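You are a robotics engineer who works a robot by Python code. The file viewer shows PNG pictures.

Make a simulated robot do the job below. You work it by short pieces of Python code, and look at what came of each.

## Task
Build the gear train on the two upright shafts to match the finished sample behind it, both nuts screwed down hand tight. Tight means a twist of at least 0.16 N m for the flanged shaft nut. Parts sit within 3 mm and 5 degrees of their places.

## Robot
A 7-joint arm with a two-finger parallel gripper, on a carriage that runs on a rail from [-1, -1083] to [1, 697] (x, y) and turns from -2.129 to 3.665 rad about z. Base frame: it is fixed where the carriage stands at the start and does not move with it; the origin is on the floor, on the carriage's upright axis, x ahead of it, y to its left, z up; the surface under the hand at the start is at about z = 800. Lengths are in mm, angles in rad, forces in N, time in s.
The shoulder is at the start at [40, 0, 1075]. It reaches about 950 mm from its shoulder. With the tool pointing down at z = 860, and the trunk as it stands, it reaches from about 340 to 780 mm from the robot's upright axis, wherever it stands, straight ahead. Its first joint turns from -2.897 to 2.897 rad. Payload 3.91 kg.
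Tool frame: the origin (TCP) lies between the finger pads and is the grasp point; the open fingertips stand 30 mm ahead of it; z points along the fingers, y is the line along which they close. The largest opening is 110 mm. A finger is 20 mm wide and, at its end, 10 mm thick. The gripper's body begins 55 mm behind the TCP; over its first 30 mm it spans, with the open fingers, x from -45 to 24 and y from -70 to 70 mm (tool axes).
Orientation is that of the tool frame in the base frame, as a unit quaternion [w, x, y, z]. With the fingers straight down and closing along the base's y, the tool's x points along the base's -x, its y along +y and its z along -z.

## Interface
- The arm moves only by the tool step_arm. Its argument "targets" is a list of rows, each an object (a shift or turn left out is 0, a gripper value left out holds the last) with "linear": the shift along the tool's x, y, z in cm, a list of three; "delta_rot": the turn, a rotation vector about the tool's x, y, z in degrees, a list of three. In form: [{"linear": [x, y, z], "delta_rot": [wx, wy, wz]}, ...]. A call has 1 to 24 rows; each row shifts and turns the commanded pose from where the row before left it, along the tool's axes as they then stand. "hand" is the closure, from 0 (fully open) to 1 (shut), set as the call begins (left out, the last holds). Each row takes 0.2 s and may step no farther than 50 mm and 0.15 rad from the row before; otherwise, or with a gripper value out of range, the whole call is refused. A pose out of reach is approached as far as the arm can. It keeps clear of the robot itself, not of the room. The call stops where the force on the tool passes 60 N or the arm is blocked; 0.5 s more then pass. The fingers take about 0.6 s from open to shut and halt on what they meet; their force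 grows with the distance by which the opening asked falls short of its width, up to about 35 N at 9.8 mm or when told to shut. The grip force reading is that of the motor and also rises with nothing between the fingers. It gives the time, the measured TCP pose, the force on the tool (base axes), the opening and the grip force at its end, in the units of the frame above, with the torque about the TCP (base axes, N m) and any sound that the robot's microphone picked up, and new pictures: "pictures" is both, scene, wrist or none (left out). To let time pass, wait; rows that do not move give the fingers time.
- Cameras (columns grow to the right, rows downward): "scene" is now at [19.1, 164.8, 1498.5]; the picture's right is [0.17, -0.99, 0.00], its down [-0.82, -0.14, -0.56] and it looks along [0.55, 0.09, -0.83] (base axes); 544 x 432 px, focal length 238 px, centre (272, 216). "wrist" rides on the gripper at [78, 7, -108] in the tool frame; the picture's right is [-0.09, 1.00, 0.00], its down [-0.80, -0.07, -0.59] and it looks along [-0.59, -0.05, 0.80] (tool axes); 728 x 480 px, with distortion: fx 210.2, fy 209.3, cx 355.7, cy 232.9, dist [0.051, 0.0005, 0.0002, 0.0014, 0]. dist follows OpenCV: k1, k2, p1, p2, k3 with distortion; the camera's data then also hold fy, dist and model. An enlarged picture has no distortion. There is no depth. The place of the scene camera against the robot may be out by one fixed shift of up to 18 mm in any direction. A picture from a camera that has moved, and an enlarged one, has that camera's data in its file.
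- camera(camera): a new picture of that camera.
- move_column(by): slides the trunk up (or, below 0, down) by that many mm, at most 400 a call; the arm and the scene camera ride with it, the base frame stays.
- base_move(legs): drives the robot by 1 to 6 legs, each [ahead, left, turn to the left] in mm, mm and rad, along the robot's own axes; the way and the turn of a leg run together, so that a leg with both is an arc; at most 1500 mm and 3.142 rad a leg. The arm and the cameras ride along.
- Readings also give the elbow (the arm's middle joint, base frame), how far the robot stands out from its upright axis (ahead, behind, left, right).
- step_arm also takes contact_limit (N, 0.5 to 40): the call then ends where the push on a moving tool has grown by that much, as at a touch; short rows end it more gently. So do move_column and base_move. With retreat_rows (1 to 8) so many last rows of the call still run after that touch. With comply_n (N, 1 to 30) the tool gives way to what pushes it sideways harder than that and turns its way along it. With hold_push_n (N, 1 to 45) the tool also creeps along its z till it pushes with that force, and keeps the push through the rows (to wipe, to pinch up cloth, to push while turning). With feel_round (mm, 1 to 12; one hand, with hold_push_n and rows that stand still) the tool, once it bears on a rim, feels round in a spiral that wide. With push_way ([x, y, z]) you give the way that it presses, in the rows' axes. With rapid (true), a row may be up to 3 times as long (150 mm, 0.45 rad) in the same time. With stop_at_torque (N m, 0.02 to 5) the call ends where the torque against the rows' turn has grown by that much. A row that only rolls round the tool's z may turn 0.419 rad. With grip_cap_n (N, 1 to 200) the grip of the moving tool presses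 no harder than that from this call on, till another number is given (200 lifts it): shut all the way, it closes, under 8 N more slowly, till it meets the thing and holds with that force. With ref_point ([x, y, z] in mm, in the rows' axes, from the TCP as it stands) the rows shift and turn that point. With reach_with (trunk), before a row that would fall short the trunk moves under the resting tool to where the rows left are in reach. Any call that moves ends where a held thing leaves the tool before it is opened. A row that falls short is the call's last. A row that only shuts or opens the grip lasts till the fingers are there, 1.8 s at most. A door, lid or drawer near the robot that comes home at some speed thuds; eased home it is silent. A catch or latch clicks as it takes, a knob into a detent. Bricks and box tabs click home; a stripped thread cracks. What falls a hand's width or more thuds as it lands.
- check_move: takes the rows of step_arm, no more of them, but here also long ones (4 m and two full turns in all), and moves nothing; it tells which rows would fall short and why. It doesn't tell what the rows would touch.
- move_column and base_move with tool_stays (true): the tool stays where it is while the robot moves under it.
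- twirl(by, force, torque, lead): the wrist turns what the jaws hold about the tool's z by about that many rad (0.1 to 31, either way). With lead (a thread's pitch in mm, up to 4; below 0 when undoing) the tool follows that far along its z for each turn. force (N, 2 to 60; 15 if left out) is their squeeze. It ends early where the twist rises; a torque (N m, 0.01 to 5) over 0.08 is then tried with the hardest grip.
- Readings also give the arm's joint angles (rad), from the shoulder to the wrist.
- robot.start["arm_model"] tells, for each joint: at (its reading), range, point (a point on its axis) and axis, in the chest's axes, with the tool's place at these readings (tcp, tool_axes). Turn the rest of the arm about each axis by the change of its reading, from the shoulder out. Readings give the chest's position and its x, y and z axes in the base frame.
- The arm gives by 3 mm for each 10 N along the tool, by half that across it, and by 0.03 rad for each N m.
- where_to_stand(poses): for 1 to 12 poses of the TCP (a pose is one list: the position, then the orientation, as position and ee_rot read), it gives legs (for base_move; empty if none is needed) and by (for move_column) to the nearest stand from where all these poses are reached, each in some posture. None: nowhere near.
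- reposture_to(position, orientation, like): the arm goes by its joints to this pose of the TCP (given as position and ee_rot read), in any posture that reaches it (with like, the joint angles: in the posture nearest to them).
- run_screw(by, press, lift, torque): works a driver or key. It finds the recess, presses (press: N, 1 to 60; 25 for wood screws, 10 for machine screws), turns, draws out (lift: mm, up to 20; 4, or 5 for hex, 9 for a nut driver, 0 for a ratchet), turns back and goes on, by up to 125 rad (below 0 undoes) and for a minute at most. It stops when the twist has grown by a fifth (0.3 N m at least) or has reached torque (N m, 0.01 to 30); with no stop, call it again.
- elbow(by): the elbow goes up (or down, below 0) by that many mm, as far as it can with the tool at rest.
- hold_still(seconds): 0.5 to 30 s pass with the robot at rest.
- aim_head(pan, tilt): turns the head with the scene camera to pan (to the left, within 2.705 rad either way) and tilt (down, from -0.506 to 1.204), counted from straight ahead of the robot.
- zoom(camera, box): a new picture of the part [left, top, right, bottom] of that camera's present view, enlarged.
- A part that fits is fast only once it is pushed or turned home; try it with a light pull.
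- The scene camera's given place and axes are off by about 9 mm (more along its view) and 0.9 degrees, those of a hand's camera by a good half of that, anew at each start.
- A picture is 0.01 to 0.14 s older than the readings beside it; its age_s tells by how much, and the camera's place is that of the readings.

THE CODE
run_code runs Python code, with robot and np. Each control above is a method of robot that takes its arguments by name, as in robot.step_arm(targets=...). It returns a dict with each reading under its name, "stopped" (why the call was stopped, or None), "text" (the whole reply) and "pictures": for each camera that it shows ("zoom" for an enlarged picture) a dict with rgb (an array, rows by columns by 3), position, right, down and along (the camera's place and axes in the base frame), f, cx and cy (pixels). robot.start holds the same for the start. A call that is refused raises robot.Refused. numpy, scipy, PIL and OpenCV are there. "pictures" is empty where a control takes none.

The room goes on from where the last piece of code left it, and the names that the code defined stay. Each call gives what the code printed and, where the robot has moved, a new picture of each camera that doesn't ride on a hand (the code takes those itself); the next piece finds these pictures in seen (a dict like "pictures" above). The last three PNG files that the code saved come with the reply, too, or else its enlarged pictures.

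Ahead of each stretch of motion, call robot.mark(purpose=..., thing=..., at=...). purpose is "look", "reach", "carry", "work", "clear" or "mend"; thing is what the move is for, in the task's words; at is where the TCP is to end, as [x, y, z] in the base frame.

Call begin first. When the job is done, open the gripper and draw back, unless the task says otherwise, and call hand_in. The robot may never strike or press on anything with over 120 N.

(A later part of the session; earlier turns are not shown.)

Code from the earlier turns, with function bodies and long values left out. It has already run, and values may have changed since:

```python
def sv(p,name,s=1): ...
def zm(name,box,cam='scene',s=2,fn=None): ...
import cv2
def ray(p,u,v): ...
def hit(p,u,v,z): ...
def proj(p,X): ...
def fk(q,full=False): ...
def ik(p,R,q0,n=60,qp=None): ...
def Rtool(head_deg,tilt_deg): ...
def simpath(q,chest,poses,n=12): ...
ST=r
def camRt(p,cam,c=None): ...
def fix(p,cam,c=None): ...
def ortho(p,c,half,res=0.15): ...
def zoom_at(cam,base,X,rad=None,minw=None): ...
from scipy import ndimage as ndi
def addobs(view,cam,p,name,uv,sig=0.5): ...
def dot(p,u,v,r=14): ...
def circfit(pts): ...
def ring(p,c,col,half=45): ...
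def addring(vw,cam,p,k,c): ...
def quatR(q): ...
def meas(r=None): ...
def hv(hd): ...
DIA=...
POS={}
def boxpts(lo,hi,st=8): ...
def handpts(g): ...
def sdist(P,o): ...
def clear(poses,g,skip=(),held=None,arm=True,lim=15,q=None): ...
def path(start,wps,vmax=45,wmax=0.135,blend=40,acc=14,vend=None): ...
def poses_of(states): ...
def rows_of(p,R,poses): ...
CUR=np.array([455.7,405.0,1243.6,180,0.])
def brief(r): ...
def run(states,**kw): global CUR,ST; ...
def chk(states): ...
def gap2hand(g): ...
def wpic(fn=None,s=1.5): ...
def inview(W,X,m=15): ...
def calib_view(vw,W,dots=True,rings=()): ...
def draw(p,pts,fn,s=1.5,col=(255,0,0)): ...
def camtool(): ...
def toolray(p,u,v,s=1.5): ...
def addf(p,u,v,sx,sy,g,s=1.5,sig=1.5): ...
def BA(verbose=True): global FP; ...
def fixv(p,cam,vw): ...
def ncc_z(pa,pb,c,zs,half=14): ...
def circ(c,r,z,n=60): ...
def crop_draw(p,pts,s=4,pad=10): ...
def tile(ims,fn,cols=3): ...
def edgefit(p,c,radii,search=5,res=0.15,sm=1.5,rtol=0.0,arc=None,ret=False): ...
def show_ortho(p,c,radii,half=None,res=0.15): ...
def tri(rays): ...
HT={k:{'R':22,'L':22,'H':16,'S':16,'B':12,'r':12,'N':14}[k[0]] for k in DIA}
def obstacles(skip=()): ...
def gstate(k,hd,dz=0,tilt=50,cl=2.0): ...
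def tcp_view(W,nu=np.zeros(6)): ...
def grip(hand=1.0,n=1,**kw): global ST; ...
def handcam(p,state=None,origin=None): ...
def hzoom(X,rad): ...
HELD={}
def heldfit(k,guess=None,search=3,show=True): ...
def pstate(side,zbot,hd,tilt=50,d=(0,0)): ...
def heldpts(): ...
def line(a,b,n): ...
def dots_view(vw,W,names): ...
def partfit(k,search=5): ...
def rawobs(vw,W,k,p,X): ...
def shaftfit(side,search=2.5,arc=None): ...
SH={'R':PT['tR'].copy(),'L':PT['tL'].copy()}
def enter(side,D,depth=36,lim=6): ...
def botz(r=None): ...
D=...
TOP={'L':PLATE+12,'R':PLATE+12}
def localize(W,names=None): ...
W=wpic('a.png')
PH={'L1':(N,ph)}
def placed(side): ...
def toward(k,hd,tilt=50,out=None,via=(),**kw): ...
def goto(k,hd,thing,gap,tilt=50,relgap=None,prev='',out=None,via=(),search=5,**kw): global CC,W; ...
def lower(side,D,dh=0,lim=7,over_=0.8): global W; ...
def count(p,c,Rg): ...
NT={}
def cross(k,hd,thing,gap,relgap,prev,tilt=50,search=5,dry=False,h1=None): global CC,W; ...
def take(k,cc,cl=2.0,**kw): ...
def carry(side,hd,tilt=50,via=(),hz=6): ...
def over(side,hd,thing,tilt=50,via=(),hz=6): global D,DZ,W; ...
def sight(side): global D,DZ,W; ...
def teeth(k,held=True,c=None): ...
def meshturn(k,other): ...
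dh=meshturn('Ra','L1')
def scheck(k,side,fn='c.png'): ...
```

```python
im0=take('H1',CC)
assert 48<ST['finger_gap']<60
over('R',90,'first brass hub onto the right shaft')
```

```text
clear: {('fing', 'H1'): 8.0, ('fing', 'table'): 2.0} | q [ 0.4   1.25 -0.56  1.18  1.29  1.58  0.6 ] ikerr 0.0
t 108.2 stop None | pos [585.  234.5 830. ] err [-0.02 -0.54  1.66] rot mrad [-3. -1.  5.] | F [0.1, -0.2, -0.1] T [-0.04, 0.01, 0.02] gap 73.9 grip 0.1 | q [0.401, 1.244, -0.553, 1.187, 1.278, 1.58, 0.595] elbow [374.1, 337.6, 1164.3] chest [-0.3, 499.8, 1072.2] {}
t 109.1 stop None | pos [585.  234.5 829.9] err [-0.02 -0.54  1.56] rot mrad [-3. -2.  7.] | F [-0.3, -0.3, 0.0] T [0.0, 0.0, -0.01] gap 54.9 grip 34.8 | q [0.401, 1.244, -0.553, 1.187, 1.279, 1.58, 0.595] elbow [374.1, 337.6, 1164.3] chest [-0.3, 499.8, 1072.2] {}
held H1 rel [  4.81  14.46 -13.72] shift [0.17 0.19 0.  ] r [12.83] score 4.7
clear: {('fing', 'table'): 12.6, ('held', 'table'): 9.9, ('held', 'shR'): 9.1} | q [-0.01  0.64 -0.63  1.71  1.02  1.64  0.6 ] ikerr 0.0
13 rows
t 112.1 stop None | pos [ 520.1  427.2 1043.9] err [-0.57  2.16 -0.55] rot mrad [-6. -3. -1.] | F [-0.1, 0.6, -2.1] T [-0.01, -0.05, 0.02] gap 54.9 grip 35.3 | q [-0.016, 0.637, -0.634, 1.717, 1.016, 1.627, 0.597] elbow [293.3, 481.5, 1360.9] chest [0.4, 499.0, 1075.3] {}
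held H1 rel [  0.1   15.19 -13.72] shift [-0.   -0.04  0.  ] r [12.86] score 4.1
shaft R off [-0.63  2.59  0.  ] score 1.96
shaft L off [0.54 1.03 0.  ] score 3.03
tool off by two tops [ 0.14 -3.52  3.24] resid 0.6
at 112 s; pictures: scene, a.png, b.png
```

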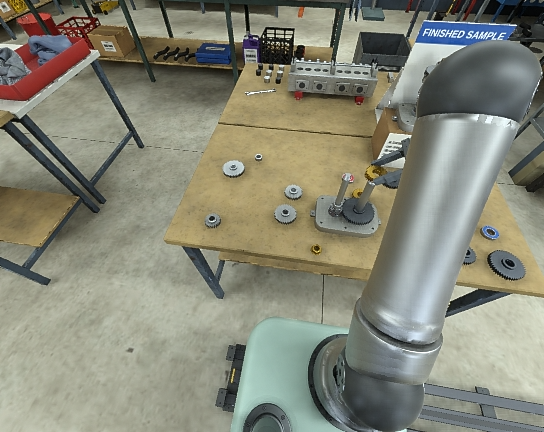

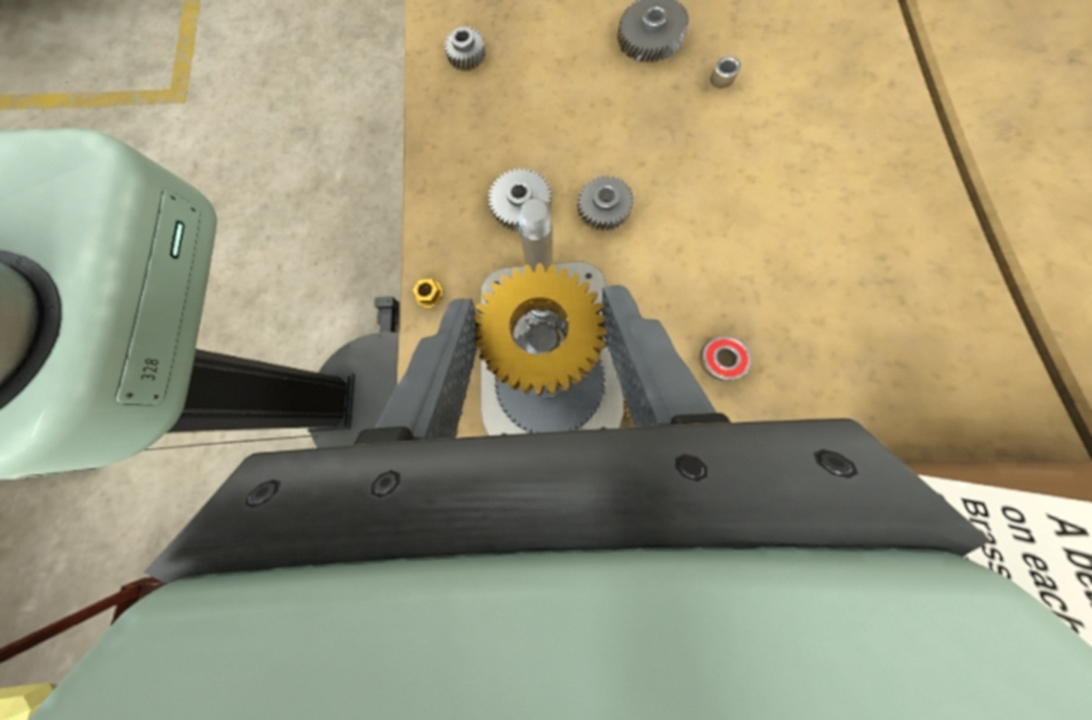

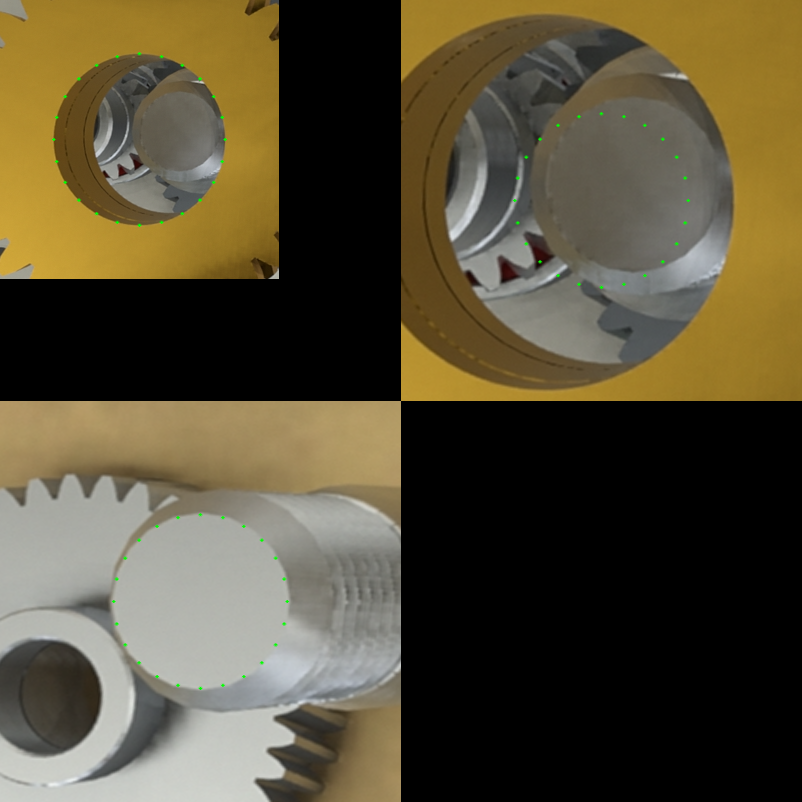

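```python
def shaftfit(side,search=2.5,arc=None,seed=np.zeros(3)):
    p=handcam(hzoom(SH[side],20)); cc,rs,sc=edgefit(p,SH[side]+seed,[6.94],search=search,res=0.08,sm=2.0,arc=arc)
    print('shaft',side,'off',cc-SH[side],'score',round(sc,2)); return cc-SH[side],show_ortho(p,cc,rs,16,0.08),p
def sight(side,other=True):
    global W,D
    k=HELD['k']; hd=CUR[3]
    im=heldfit(k); W=wpic('a.png'); ims=[im]
    o='L' if side=='R' else 'R'; half=110 if side=='R' else 70
    if other:
        d2,im2,p2=shaftfit(o,search=5); ims.append(im2)
        d,im1,p=shaftfit(side,arc=(hd-half,hd+half),search=1.2,seed=d2-0.3*hv(hd))
        X,e=tri([(SH[side],ray(p,*proj(p,SH[side]+d)[0])),(SH[o],ray(p2,*proj(p2,SH[o]+d2)[0]))]); print('tool off by two tops',X-p['position'],'resid',round(e,2))
    else: d,im1,p=shaftfit(side,arc=(hd-half,hd+half),search=2.5)
    ims.append(im1); D=d[:2].copy()
    if k[0] in 'RL':
        N,ph,im=teeth(k); PH[k]=(N,ph); ims.append(im)
    tile(ims,'b.png',2)
sight('R')
assert np.linalg.norm(D-[0.57,0.03])<0.8
r=lower('R',D)
```

```text
held H1 rel [  0.1   15.19 -13.72] shift [-0.  0.  0.] r [12.86] score 4.2
shaft L off [0.54 1.03 0.  ] score 2.95
shaft R off [0.64 0.19 0.  ] score 1.72
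tool off by two tops [-0.63  0.29 -1.74] resid 0.05
clear: {('fing', 'Ra'): 2.0} | q [ 0.05  0.91 -0.54  1.74  1.14  1.48  0.37] ikerr 0.0
t 119.4 stop stopped in row 22: the force on the tool changed by as much as was asked; the commanded pose now lies on the row's line, as far along as the tool got | pos [520.1 424.9 893.9] err [-0.82 -0.26  1.71] rot mrad [-5. -3.  0.] | F [-1.0, 1.1, 0.4] T [0.09, 0.01, 0.02] gap 54.9 grip 34.9 | q [0.044, 0.909, -0.552, 1.742, 1.143, 1.484, 0.367] elbow [358.2, 465.3, 1282.7] chest [0.2, 499.0, 1075.1] {}
t: 119.4
position: [520.1, 424.9, 893.9]
ee_rot: [-0.296, 0.641, 0.642, 0.298]
wrist_force: [-1.0, 1.1, 0.4]
wrist_torque: [0.09, 0.01, 0.02]
finger_gap: 54.9
grasp_force: 34.9
joint angles: [0.044, 0.909, -0.552, 1.742, 1.143, 1.484, 0.367]
elbow: [358.2, 465.3, 1282.7]
joints allow a turn about the tool's z of: [2.618, -5.061]
trunk travel left (down, up): [-519.0, 71.0]
robot x, y, heading: [1.0, 496.6, 0.001]
stands out: [576.0, 209.0, 408.0, 1792.0]
chest position: [0.2, 499.0, 1075.1]
chest axes: [[1.0, -0.0001, 0.0], [0.0001, 1.0, 0.0], [0.0, 0.0, 1.0]]
head pan, tilt: [0.169, 0.983]
stopped in row 22: the force on the tool changed by as much as was asked; the commanded pose now lies on the row's line, as far along as the tool got
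holes 2 tool off [ 1.2 -0.3 -2.1] resid 0.01
bottom by reading 864.1 by holes 862.1 seat 863.3
at 119 s; pictures: scene, b.png, a.png
```

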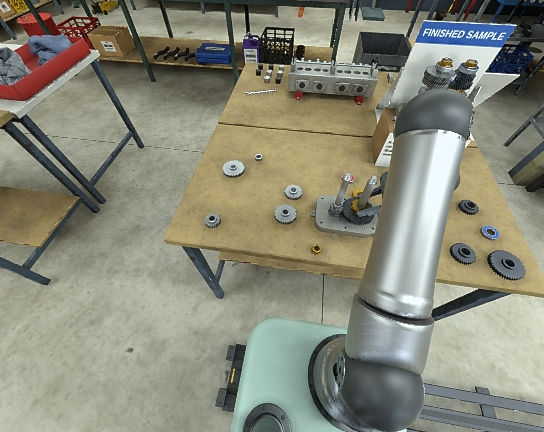

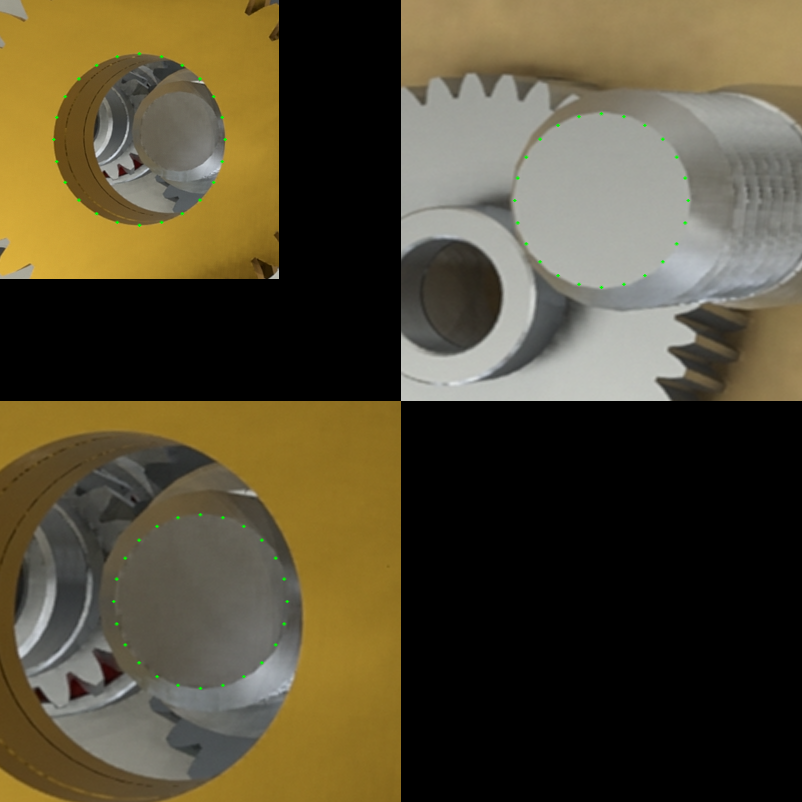

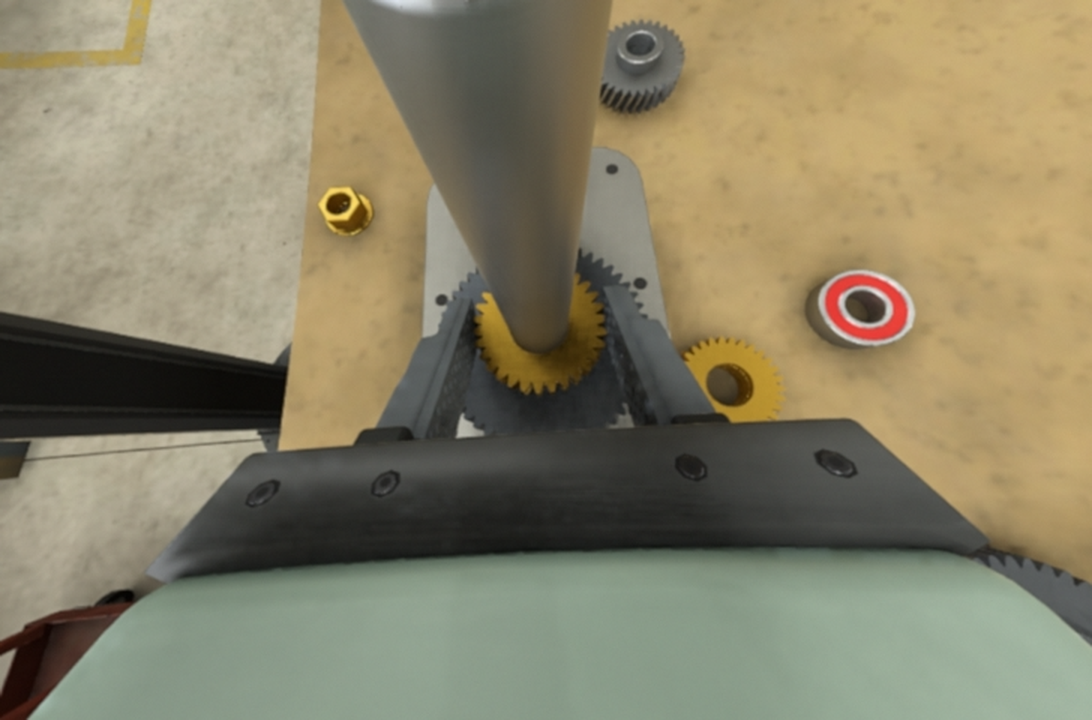

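```python
import re
def run(states,**kw):
    global CUR,ST
    states=np.array(states); n=len(states); m=int(np.ceil(n/24))
    for ch in np.array_split(states,m):
        rows=rows_of(CUR[:3],Rtool(*CUR[3:]),poses_of(ch)); prev=CUR.copy()
        r=robot.step_arm(targets=rows,**kw); ST=r; CUR=ch[-1].copy(); kw.pop('hand',None)
        if r['stopped']:
            mm=re.search(r'row (\d+)',r['stopped'])
            if mm and "row's line" in r['stopped']:
                i=int(mm.group(1))-1; a=prev if i==0 else ch[i-1]; b=ch[i]; d=b[:3]-a[:3]
                t=np.clip((np.array(r['position'])-a[:3])@d/max(d@d,1e-9),-3,1); CUR=a+t*(b-a)
            else: print(r['text']); CUR[:3]=r['position']
            brief(r); return r
    brief(r); return r
CUR[:3]=[520.92,425.16,892.9]
placed('R')
for hd in (40,55,70):
    s=toward('Rb',hd); ss=np.vstack([s[4:],[gstate('Rb',hd)]]); print(hd,len(s)); clear(poses_of(ss),110,lim=25); chk(ss)
```

```text
40 15
clear: {('fing', 'Rb'): 7.0, ('fing', 'table'): 2.0} | q [ 0.89  1.34 -0.67  1.04  1.42  1.64  0.69] ikerr 0.0
every row is in reach
55 15
clear: {('fing', 'Rb'): 7.0, ('fing', 'table'): 2.0} | q [ 0.97  1.46 -0.65  0.71  1.3   1.8   0.7 ] ikerr 0.0
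every row is in reach
70 15
clear: {('fing', 'Rb'): 7.0, ('fing', 'table'): 2.0} | q [ 1.1   1.66 -0.6   0.15  1.22  2.    0.81] ikerr 0.05
would fall short: row 10, 11, 12 (row 10: joint 6 at its end (1 is at the shoulder); short by 6.0 mm and 0.0 rad; no clear posture reaches the last pose from here; it does with the tool turned by [-0.122, -0.314, -0.401] rad about the base axes; with reach_with the robot looks for a place from which the rows are in reach)
at 119 s; pictures: scene
```

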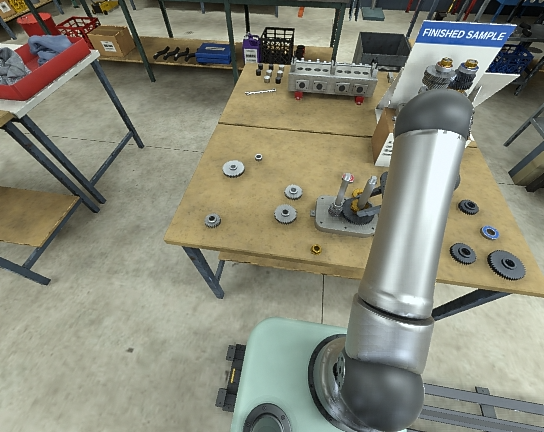

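```python
goto('Rb',50,'second dark gear',110,prev='first brass hub on the right shaft')
```

```text
clear: {('fing', 'Ra'): 9.4, ('fing', 'Rb'): 7.0, ('fing', 'table'): 2.0} | q [ 0.94  1.41 -0.65  0.83  1.34  1.74  0.69] ikerr 0.0
15 rows
t 120.4 stop None | pos [521.1 423.7 893.1] err [ 0.18 -1.46  0.2 ] rot mrad [-2. -4.  1.] | F [0.1, -0.6, -0.8] T [-0.01, 0.0, -0.03] gap 109.4 grip 0.1 | q [0.047, 0.909, -0.552, 1.738, 1.143, 1.485, 0.365] elbow [358.1, 465.4, 1283.5] chest [0.2, 498.9, 1075.2] {}
t 123.8 stop None | pos [403.6 -28.4 859.2] err [-0.82 -1.3   0.86] rot mrad [ 1.  4. -4.] | F [-0.1, 0.2, 0.7] T [0.01, -0.03, 0.01] gap 109.4 grip 0.0 | q [0.934, 1.349, -0.646, 0.867, 1.307, 1.759, 0.71] elbow [246.1, 181.9, 1129.7] chest [-0.1, 499.0, 1073.8] {}
part Rb at [413.46 -15.93 821.4 ] shift [-0.6  -0.32  0.  ] r [12.88 18.02] score 3.1
at 124 s; pictures: scene, a.png, b.png
```

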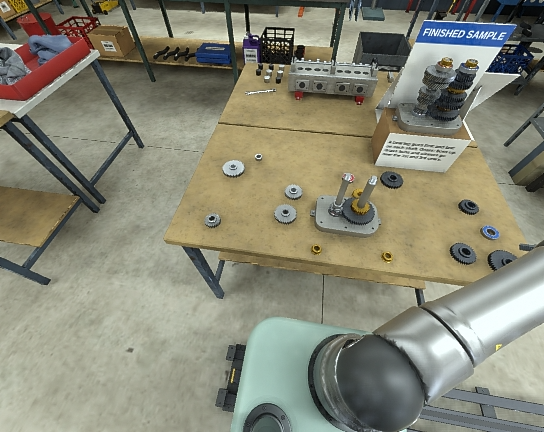

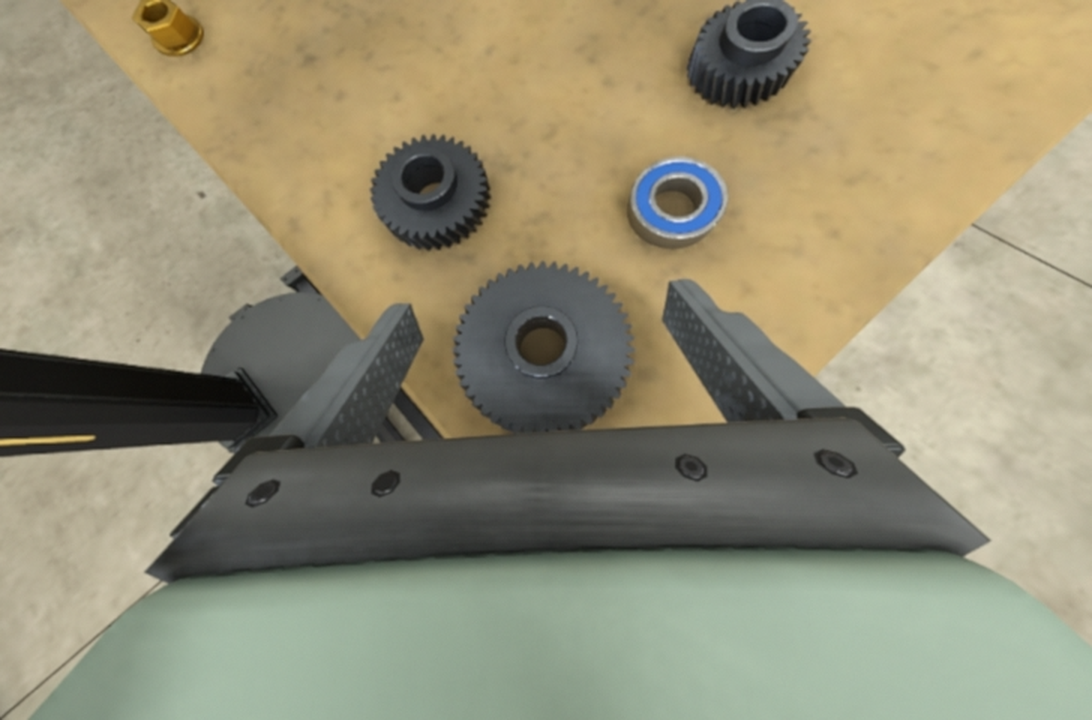

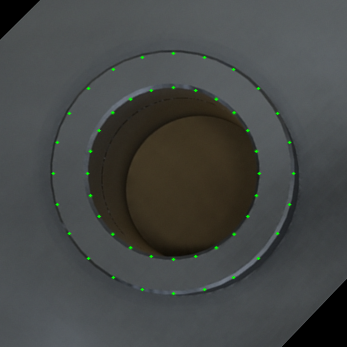

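```python
im0=take('Rb',CC,cl=1.5)
assert 86<ST['finger_gap']<97
over('R',90,'second dark gear onto the right shaft',hz=8)
```

```text
clear: {('fing', 'Rb'): 6.7, ('fing', 'table'): 1.5} | q [ 0.95  1.41 -0.63  0.83  1.32  1.73  0.69] ikerr 0.0
t 125.1 stop None | pos [403.6 -27.1 829.4] err [-0.22  0.32  1.56] rot mrad [ 1.  4. -4.] | F [0.5, -0.9, 0.0] T [0.01, 0.02, 0.04] gap 109.4 grip 0.0 | q [0.948, 1.4, -0.627, 0.834, 1.311, 1.73, 0.698] elbow [241.7, 178.3, 1106.5] chest [-0.0, 499.1, 1073.8] {}
t 126.1 stop None | pos [403.5 -27.  829.5] err [-0.32  0.42  1.66] rot mrad [ 1.  4. -4.] | F [-0.3, 0.0, 0.3] T [-0.01, 0.0, 0.02] gap 90.8 grip 34.9 | q [0.948, 1.4, -0.627, 0.836, 1.311, 1.73, 0.698] elbow [241.7, 178.3, 1106.5] chest [-0.0, 499.2, 1073.8] {}
held Rb rel [10.03 12.11 -7.27] shift [0.39 0.62 0.  ] r [12.97 18.2 ] score 3.1
clear: {('fing', 'table'): 8.6, ('held', 'table'): 6.3} | q [-0.    0.64 -0.62  1.71  1.01  1.63  0.61] ikerr 0.0
21 rows
t 130.7 stop None | pos [ 520.6  425.5 1046.9] err [-0.27  0.95  0.9 ] rot mrad [-5.  3. -6.] | F [0.6, 0.1, -6.2] T [-0.08, 0.01, 0.01] gap 90.8 grip 35.0 | q [0.04, 0.613, -0.555, 1.714, 0.983, 1.597, 0.63] elbow [282.7, 470.9, 1369.4] chest [-0.0, 498.5, 1074.1] {}
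held Rb rel [-0.04 16.31 -7.27] shift [0.06 0.59 0.  ] r [13.12 18.2 ] score 2.6
shaft L off [-0.26  1.29  0.  ] score 3.25
shaft R off [0.21 0.39 0.  ] score 1.98
tool off by two tops [-0.03  0.13 -1.88] resid 0.23
teeth Rb 46 phase -0.39
at 131 s; pictures: scene, a.png, b.png
```

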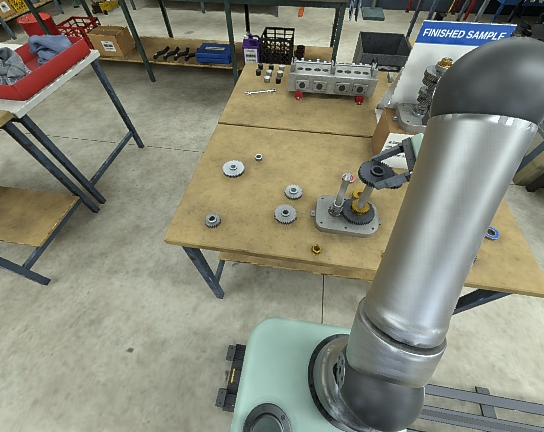

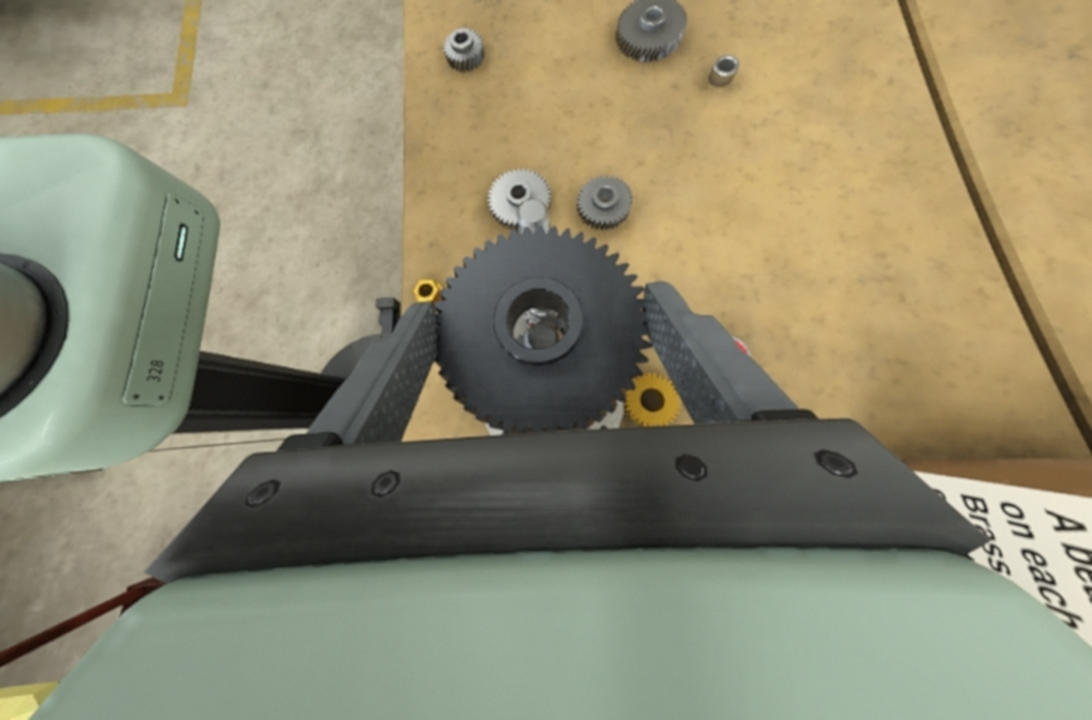

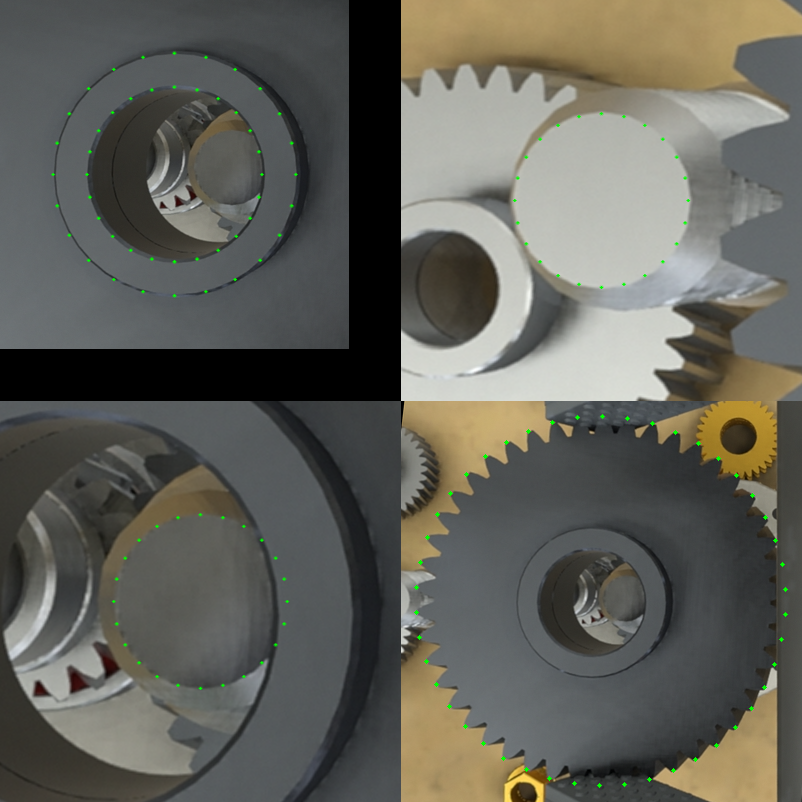

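```python
def tiltcheck():
    k=HELD['k']; hd=CUR[3]; X=CUR[:3]+Rtool(*CUR[3:])@HELD['c']; p=handcam(hzoom(X,22)); rb=12.75 if k[0] in 'RHB' else 10.25
    B=X-[0,0,HT[k]]; cc,rs,sc=edgefit(p,B,[rb],search=2,res=0.08,sm=2,arc=(hd-65,hd+65))
    d=cc-B; print('bore bottom off',d[:2],'tilt deg',np.degrees(d[:2]/HT[k]),'score',round(sc,1)); return d,show_ortho(p,cc,[rb],20,0.08)
d,im=tiltcheck(); tile([im],'a.png')
```

```text
bore bottom off [ 0.07 -0.02] tilt deg [ 0.19 -0.04] score 3.4
at 131 s; pictures: a.png
```

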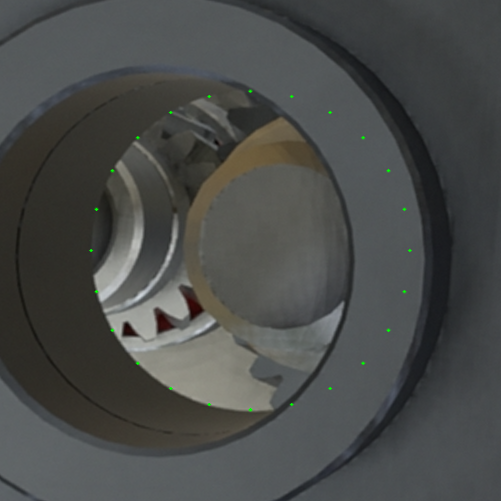

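```python
r=lower('R',D,lim=9,over_=0.3)
```

```text
clear: {} | q [ 0.09  0.86 -0.48  1.74  1.09  1.46  0.41] ikerr 0.0
t 136.9 stop None | pos [520.6 424.3 908. ] err [-0.29  0.18 -0.24] rot mrad [-2.  3. -3.] | F [-1.9, 3.2, -1.5] T [-0.08, 0.01, 0.06] gap 90.8 grip 35.1 | q [0.096, 0.853, -0.482, 1.744, 1.086, 1.452, 0.417] elbow [346.0, 453.4, 1299.0] chest [-0.3, 498.8, 1073.7] {}
too few holes 1
bottom by reading 878.7 by holes None seat 879.3
at 137 s; pictures: scene, a.png
```

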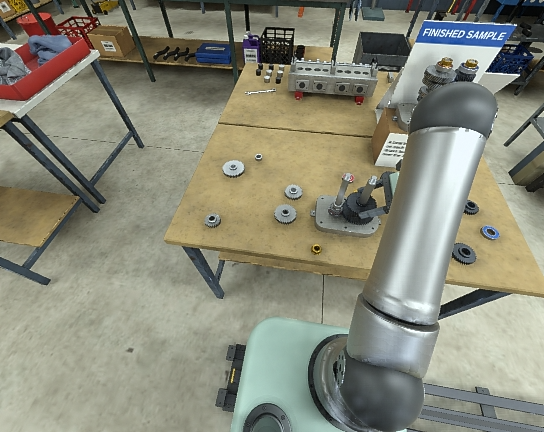

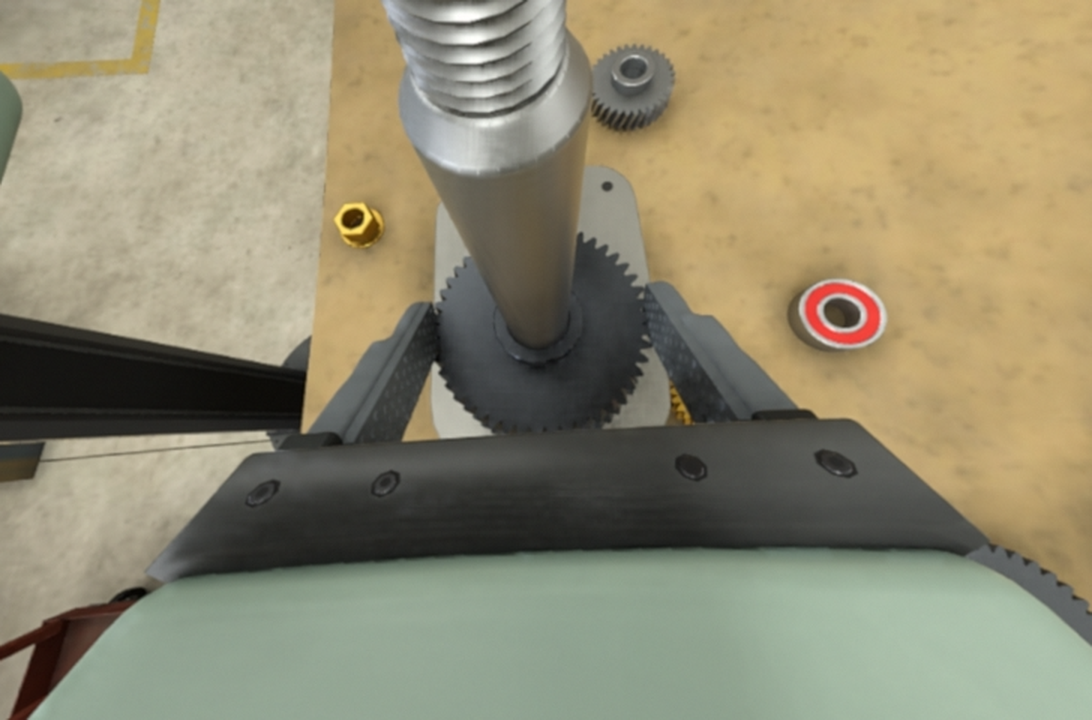

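```python
placed('R')
cross('L2',298,'second light gear',72,106,'second dark gear on the right shaft',dry=True)
cross('L2',298,'second light gear',72,106,'second dark gear on the right shaft')
scheck('Rb','R');
```

```text
12 22 rows
clear: {('fing', 'Rb'): 4.9} | q [-0.1   0.63 -0.56  1.4   0.32  1.53 -0.06] ikerr 0.0
clear: {('fing', 'L2'): 8.0, ('fing', 'table'): 2.0} | q [-1.14  1.21 -0.13  1.11 -0.59  1.41 -0.72] ikerr 0.0
every row is in reach
12 22 rows
clear: {('fing', 'Rb'): 4.9} | q [-0.1   0.63 -0.56  1.4   0.32  1.53 -0.06] ikerr 0.0
clear: {('fing', 'L2'): 8.0, ('fing', 'table'): 2.0} | q [-1.14  1.21 -0.13  1.11 -0.59  1.41 -0.72] ikerr 0.0
t 138.3 stop None | pos [520.8 424.  908.2] err [-0.09 -0.12 -0.04] rot mrad [-3.  2. -4.] | F [-0.3, -0.2, -0.7] T [0.0, -0.01, 0.0] gap 106.3 grip 0.0 | q [0.096, 0.853, -0.482, 1.744, 1.086, 1.452, 0.417] elbow [344.1, 450.9, 1298.9] chest [-0.2, 498.6, 1073.7] {}
t 141.1 stop None | pos [ 546.1  375.2 1073. ] err [ 1.1  0.2 -2. ] rot mrad [-5.  4.  2.] | F [0.2, -0.2, 0.1] T [0.0, 0.02, -0.01] gap 106.3 grip 0.0 | q [-0.098, 0.628, -0.557, 1.398, 0.314, 1.525, -0.052] elbow [292.1, 503.5, 1361.3] chest [-0.0, 498.6, 1073.8] {}
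t 145.9 stop None | pos [427.2 939.8 856. ] err [ 0.35 -0.44 -2.34] rot mrad [-5.  1. -0.] | F [1.3, 0.1, -0.3] T [0.02, 0.0, 0.02] gap 72.6 grip 0.2 | q [-1.14, 1.155, -0.122, 1.134, -0.597, 1.435, -0.737] elbow [194.4, 827.4, 1193.5] chest [-0.2, 498.6, 1074.4] {}
part L2 at [434.37 926.63 821.4 ] shift [ 0.48 -0.36  0.  ] r [10.6 15.9] score 4.9
at 146 s; pictures: scene, a.png, b.png, c.png
```

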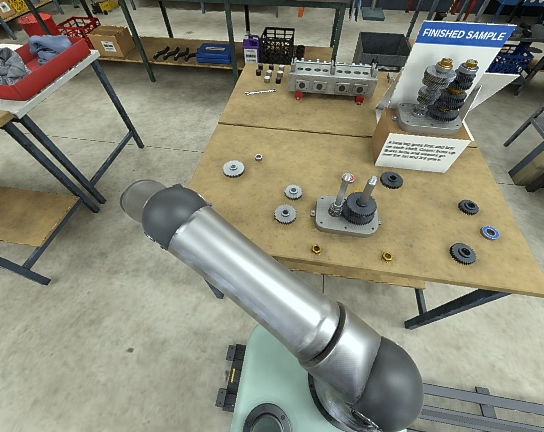

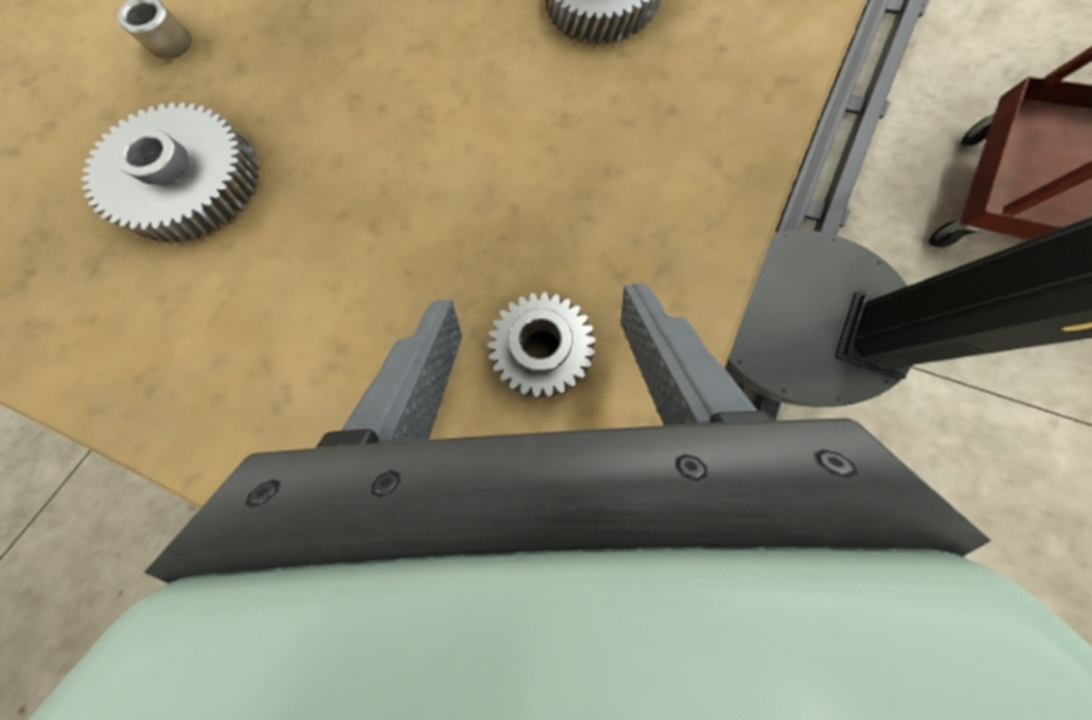

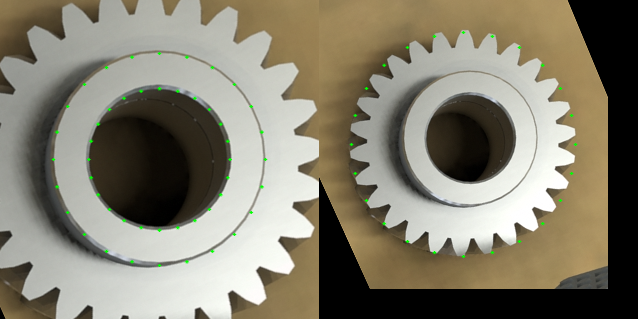

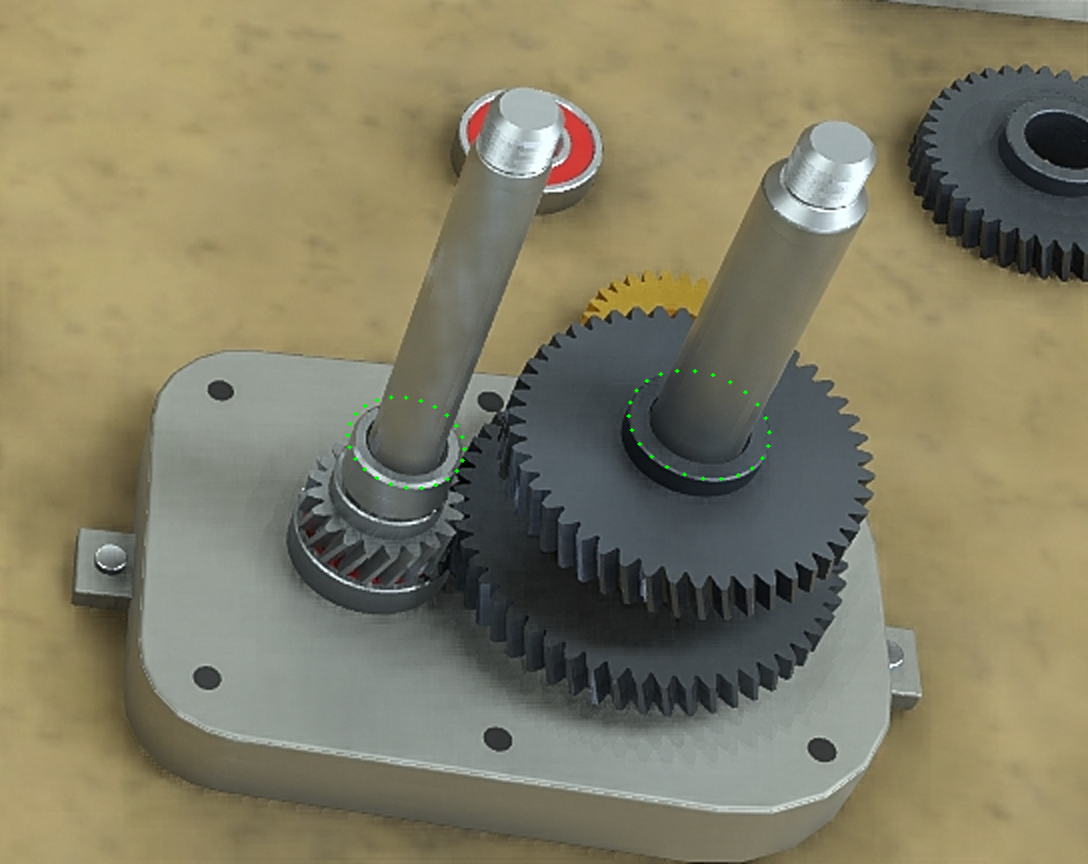

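```python
CUR[2]-=1.8
CC,im,p=partfit('L2')
im0=take('L2',CC)
assert 46<ST['finger_gap']<57
over('L',270,'second light gear onto the left shaft')
dh=meshturn('L2','Rb')
```

```text
part L2 at [434.09 927.04 821.4 ] shift [0.2  0.05 0.  ] r [10.47 15.71] score 5.0
clear: {('fing', 'table'): 2.0} | q [-1.14  1.21 -0.12  1.11 -0.59  1.41 -0.72] ikerr 0.0
t 147.1 stop None | pos [428.4 941.5 827. ] err [ 1.35  1.21 -1.34] rot mrad [-4. -0. -0.] | F [0.0, 0.5, 0.3] T [-0.03, -0.01, 0.01] gap 72.6 grip 0.2 | q [-1.138, 1.21, -0.12, 1.107, -0.595, 1.415, -0.717] elbow [199.0, 829.9, 1176.5] chest [-0.2, 498.6, 1074.4] {}
t 148.0 stop None | pos [428.4 941.6 827. ] err [ 1.35  1.31 -1.34] rot mrad [-4. -0. -0.] | F [0.8, -1.3, 1.0] T [-0.05, -0.03, -0.02] gap 49.6 grip 35.1 | q [-1.138, 1.21, -0.12, 1.107, -0.595, 1.415, -0.717] elbow [199.0, 829.9, 1176.5] chest [-0.2, 498.7, 1074.4] {}
held L2 rel [  6.83 -13.39  -6.27] shift [-0.21 -0.15  0.  ] r [10.58 15.65] score 4.9
clear: {('fing', 'table'): 12.9, ('held', 'table'): 11.5, ('held', 'shL'): 10.5} | q [-0.67  0.55 -0.4   1.78 -0.66  1.24 -0.92] ikerr 0.0
17 rows
t 151.8 stop None | pos [ 521.1  526.9 1043.1] err [-0.01 -0.42  0.32] rot mrad [-2.  2.  1.] | F [0.0, 0.0, -2.2] T [0.03, 0.0, -0.01] gap 49.6 grip 34.9 | q [-0.686, 0.552, -0.415, 1.78, -0.656, 1.232, -0.932] elbow [227.5, 631.4, 1377.3] chest [-0.0, 498.6, 1074.1] {}
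held L2 rel [ -0.08 -14.84  -6.27] shift [0.17 0.2  0.  ] r [10.73 15.42] score 5.9
shaft R off [-0.31  0.08  0.  ] score 5.12
shaft L off [-0.06 -0.2   0.  ] score 3.12
tool off by two tops [0.17 0.36 0.57] resid 0.12
teeth L2 26 phase -1.42
mesh turn -4.81
at 152 s; pictures: scene, a.png, b.png
```

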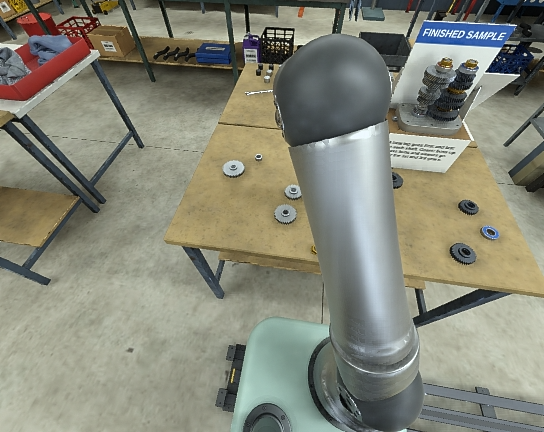

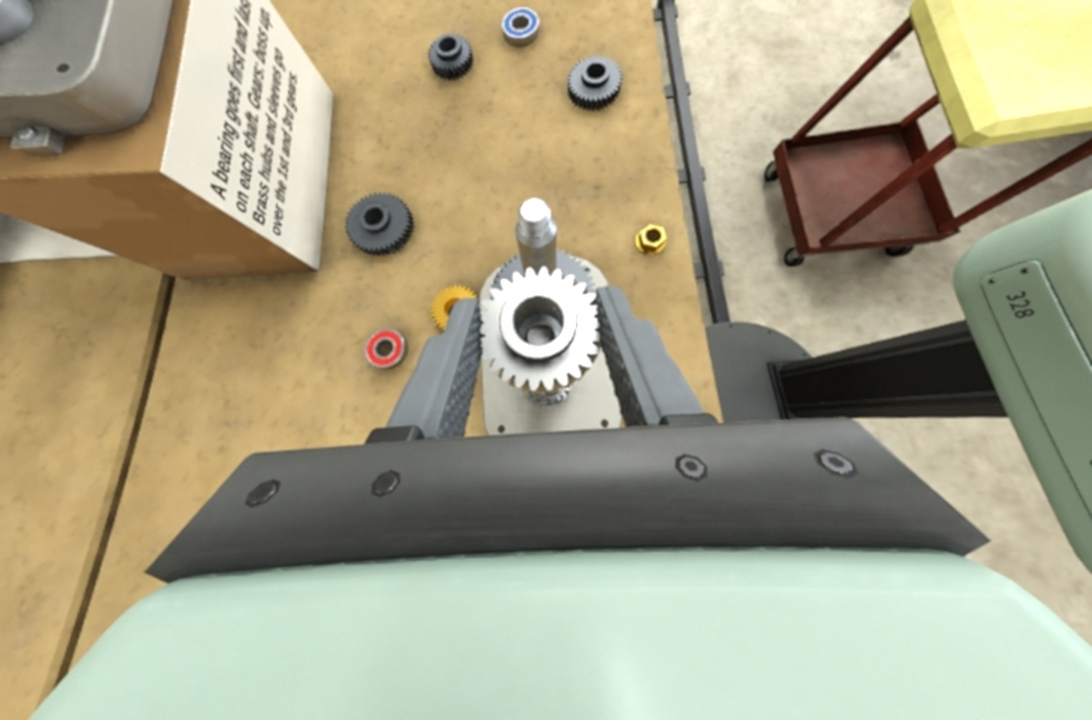

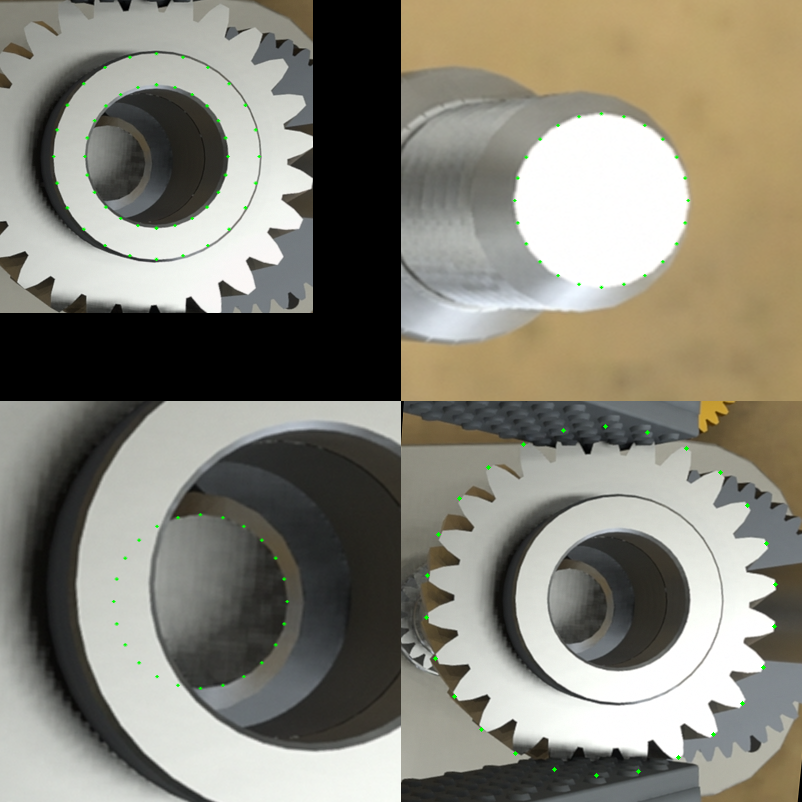

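```python
r=lower('L',D,dh=dh,lim=8,over_=0.5)
```

```text
clear: {} | q [-0.64  0.83 -0.39  1.76 -0.58  1.07 -0.76] ikerr 0.0
t 158.2 stop None | pos [522.  526.9 908.2] err [-0.16 -0.08  1.16] rot mrad [-6.  0. -0.] | F [-0.9, 0.2, 1.1] T [0.02, 0.03, -0.02] gap 49.6 grip 35.3 | q [-0.637, 0.824, -0.374, 1.761, -0.595, 1.079, -0.747] elbow [291.7, 665.6, 1306.5] chest [-0.3, 498.7, 1074.1] {}
holes 2 tool off [-0.26 -0.84 -0.78] resid 0.26
bottom by reading 880.0 by holes 878.0 seat 879.3
at 158 s; pictures: scene, a.png
```

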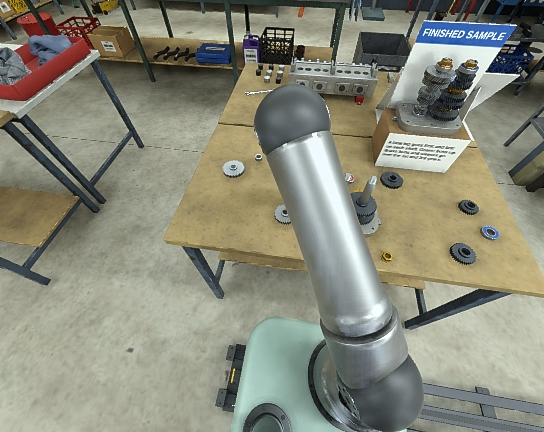

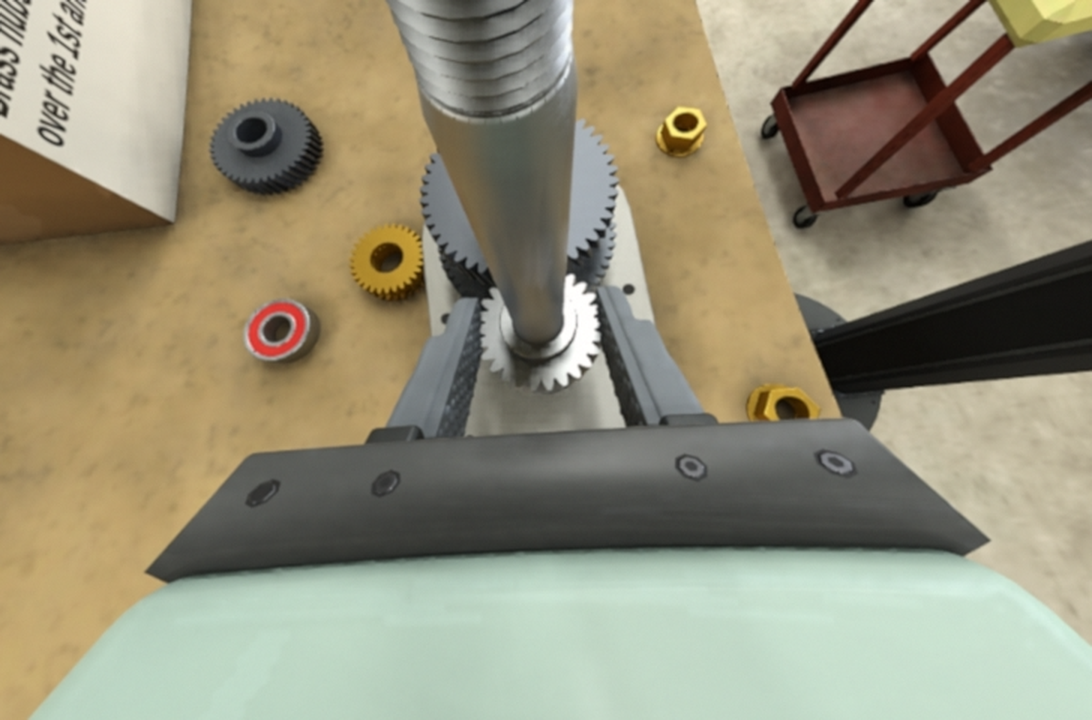

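```python
placed('L')
for hd in (250,260,270,285):
    s=toward('L3',hd); ss=np.vstack([s[3:],line(s[-1],gstate('L3',hd),4)]); print(hd,len(s)); clear(poses_of(ss),82,lim=20)
```

```text
250 8
clear: {('fing', 'L3'): 7.0, ('fing', 'L4'): 14.3, ('fing', 'table'): 2.0} | q [-0.58  1.36 -0.28  0.78 -0.31  1.66 -0.71] ikerr 0.0
260 8
clear: {('fing', 'L3'): 7.0, ('fing', 'L4'): 12.8, ('fing', 'table'): 2.0} | q [-0.63  1.29 -0.27  0.96 -0.4   1.5  -0.77] ikerr 0.0
270 8
clear: {('fing', 'L3'): 7.0, ('fing', 'L4'): 7.5, ('fing', 'table'): 2.0} | q [-0.67  1.22 -0.26  1.12 -0.5   1.34 -0.8 ] ikerr 0.0
285 8
clear: {('fing', 'L3'): 7.0, ('fing', 'L4'): 4.4, ('fing', 'table'): 2.0, ('body', 'L4'): 12.6} | q [-0.73  1.12 -0.27  1.34 -0.66  1.11 -0.83] ikerr 0.0
at 158 s; pictures: none, as the robot has not moved
```

```python
goto('L3',264,'third light gear',82,prev='second light gear on the left shaft')
```

```text
clear: {('fing', 'L3'): 7.0, ('fing', 'table'): 2.0} | q [-0.65  1.26 -0.27  1.03 -0.44  1.44 -0.78] ikerr 0.0
8 rows
t 158.8 stop None | pos [521.5 526.6 906.6] err [-0.66 -0.38 -0.44] rot mrad [-6.  1.  1.] | F [0.3, -0.2, -0.2] T [0.02, -0.03, -0.01] gap 81.4 grip 0.0 | q [-0.637, 0.827, -0.374, 1.761, -0.595, 1.077, -0.745] elbow [291.2, 668.3, 1306.7] chest [-0.2, 498.7, 1074.0] {}
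t 160.9 stop None | pos [606.  678.4 858.1] err [-0.12  0.66 -0.24] rot mrad [-6.  1.  3.] | F [0.0, -0.6, -0.3] T [0.01, 0.0, 0.02] gap 81.4 grip 0.1 | q [-0.651, 1.201, -0.258, 1.056, -0.457, 1.461, -0.796] elbow [338.4, 715.1, 1177.1] chest [-0.1, 498.7, 1074.1] {}
part L3 at [604.78 661.18 821.4 ] shift [ 0.22 -1.64  0.  ] r [10.66 15.8 ] score 5.4
at 161 s; pictures: scene, a.png, b.png
```

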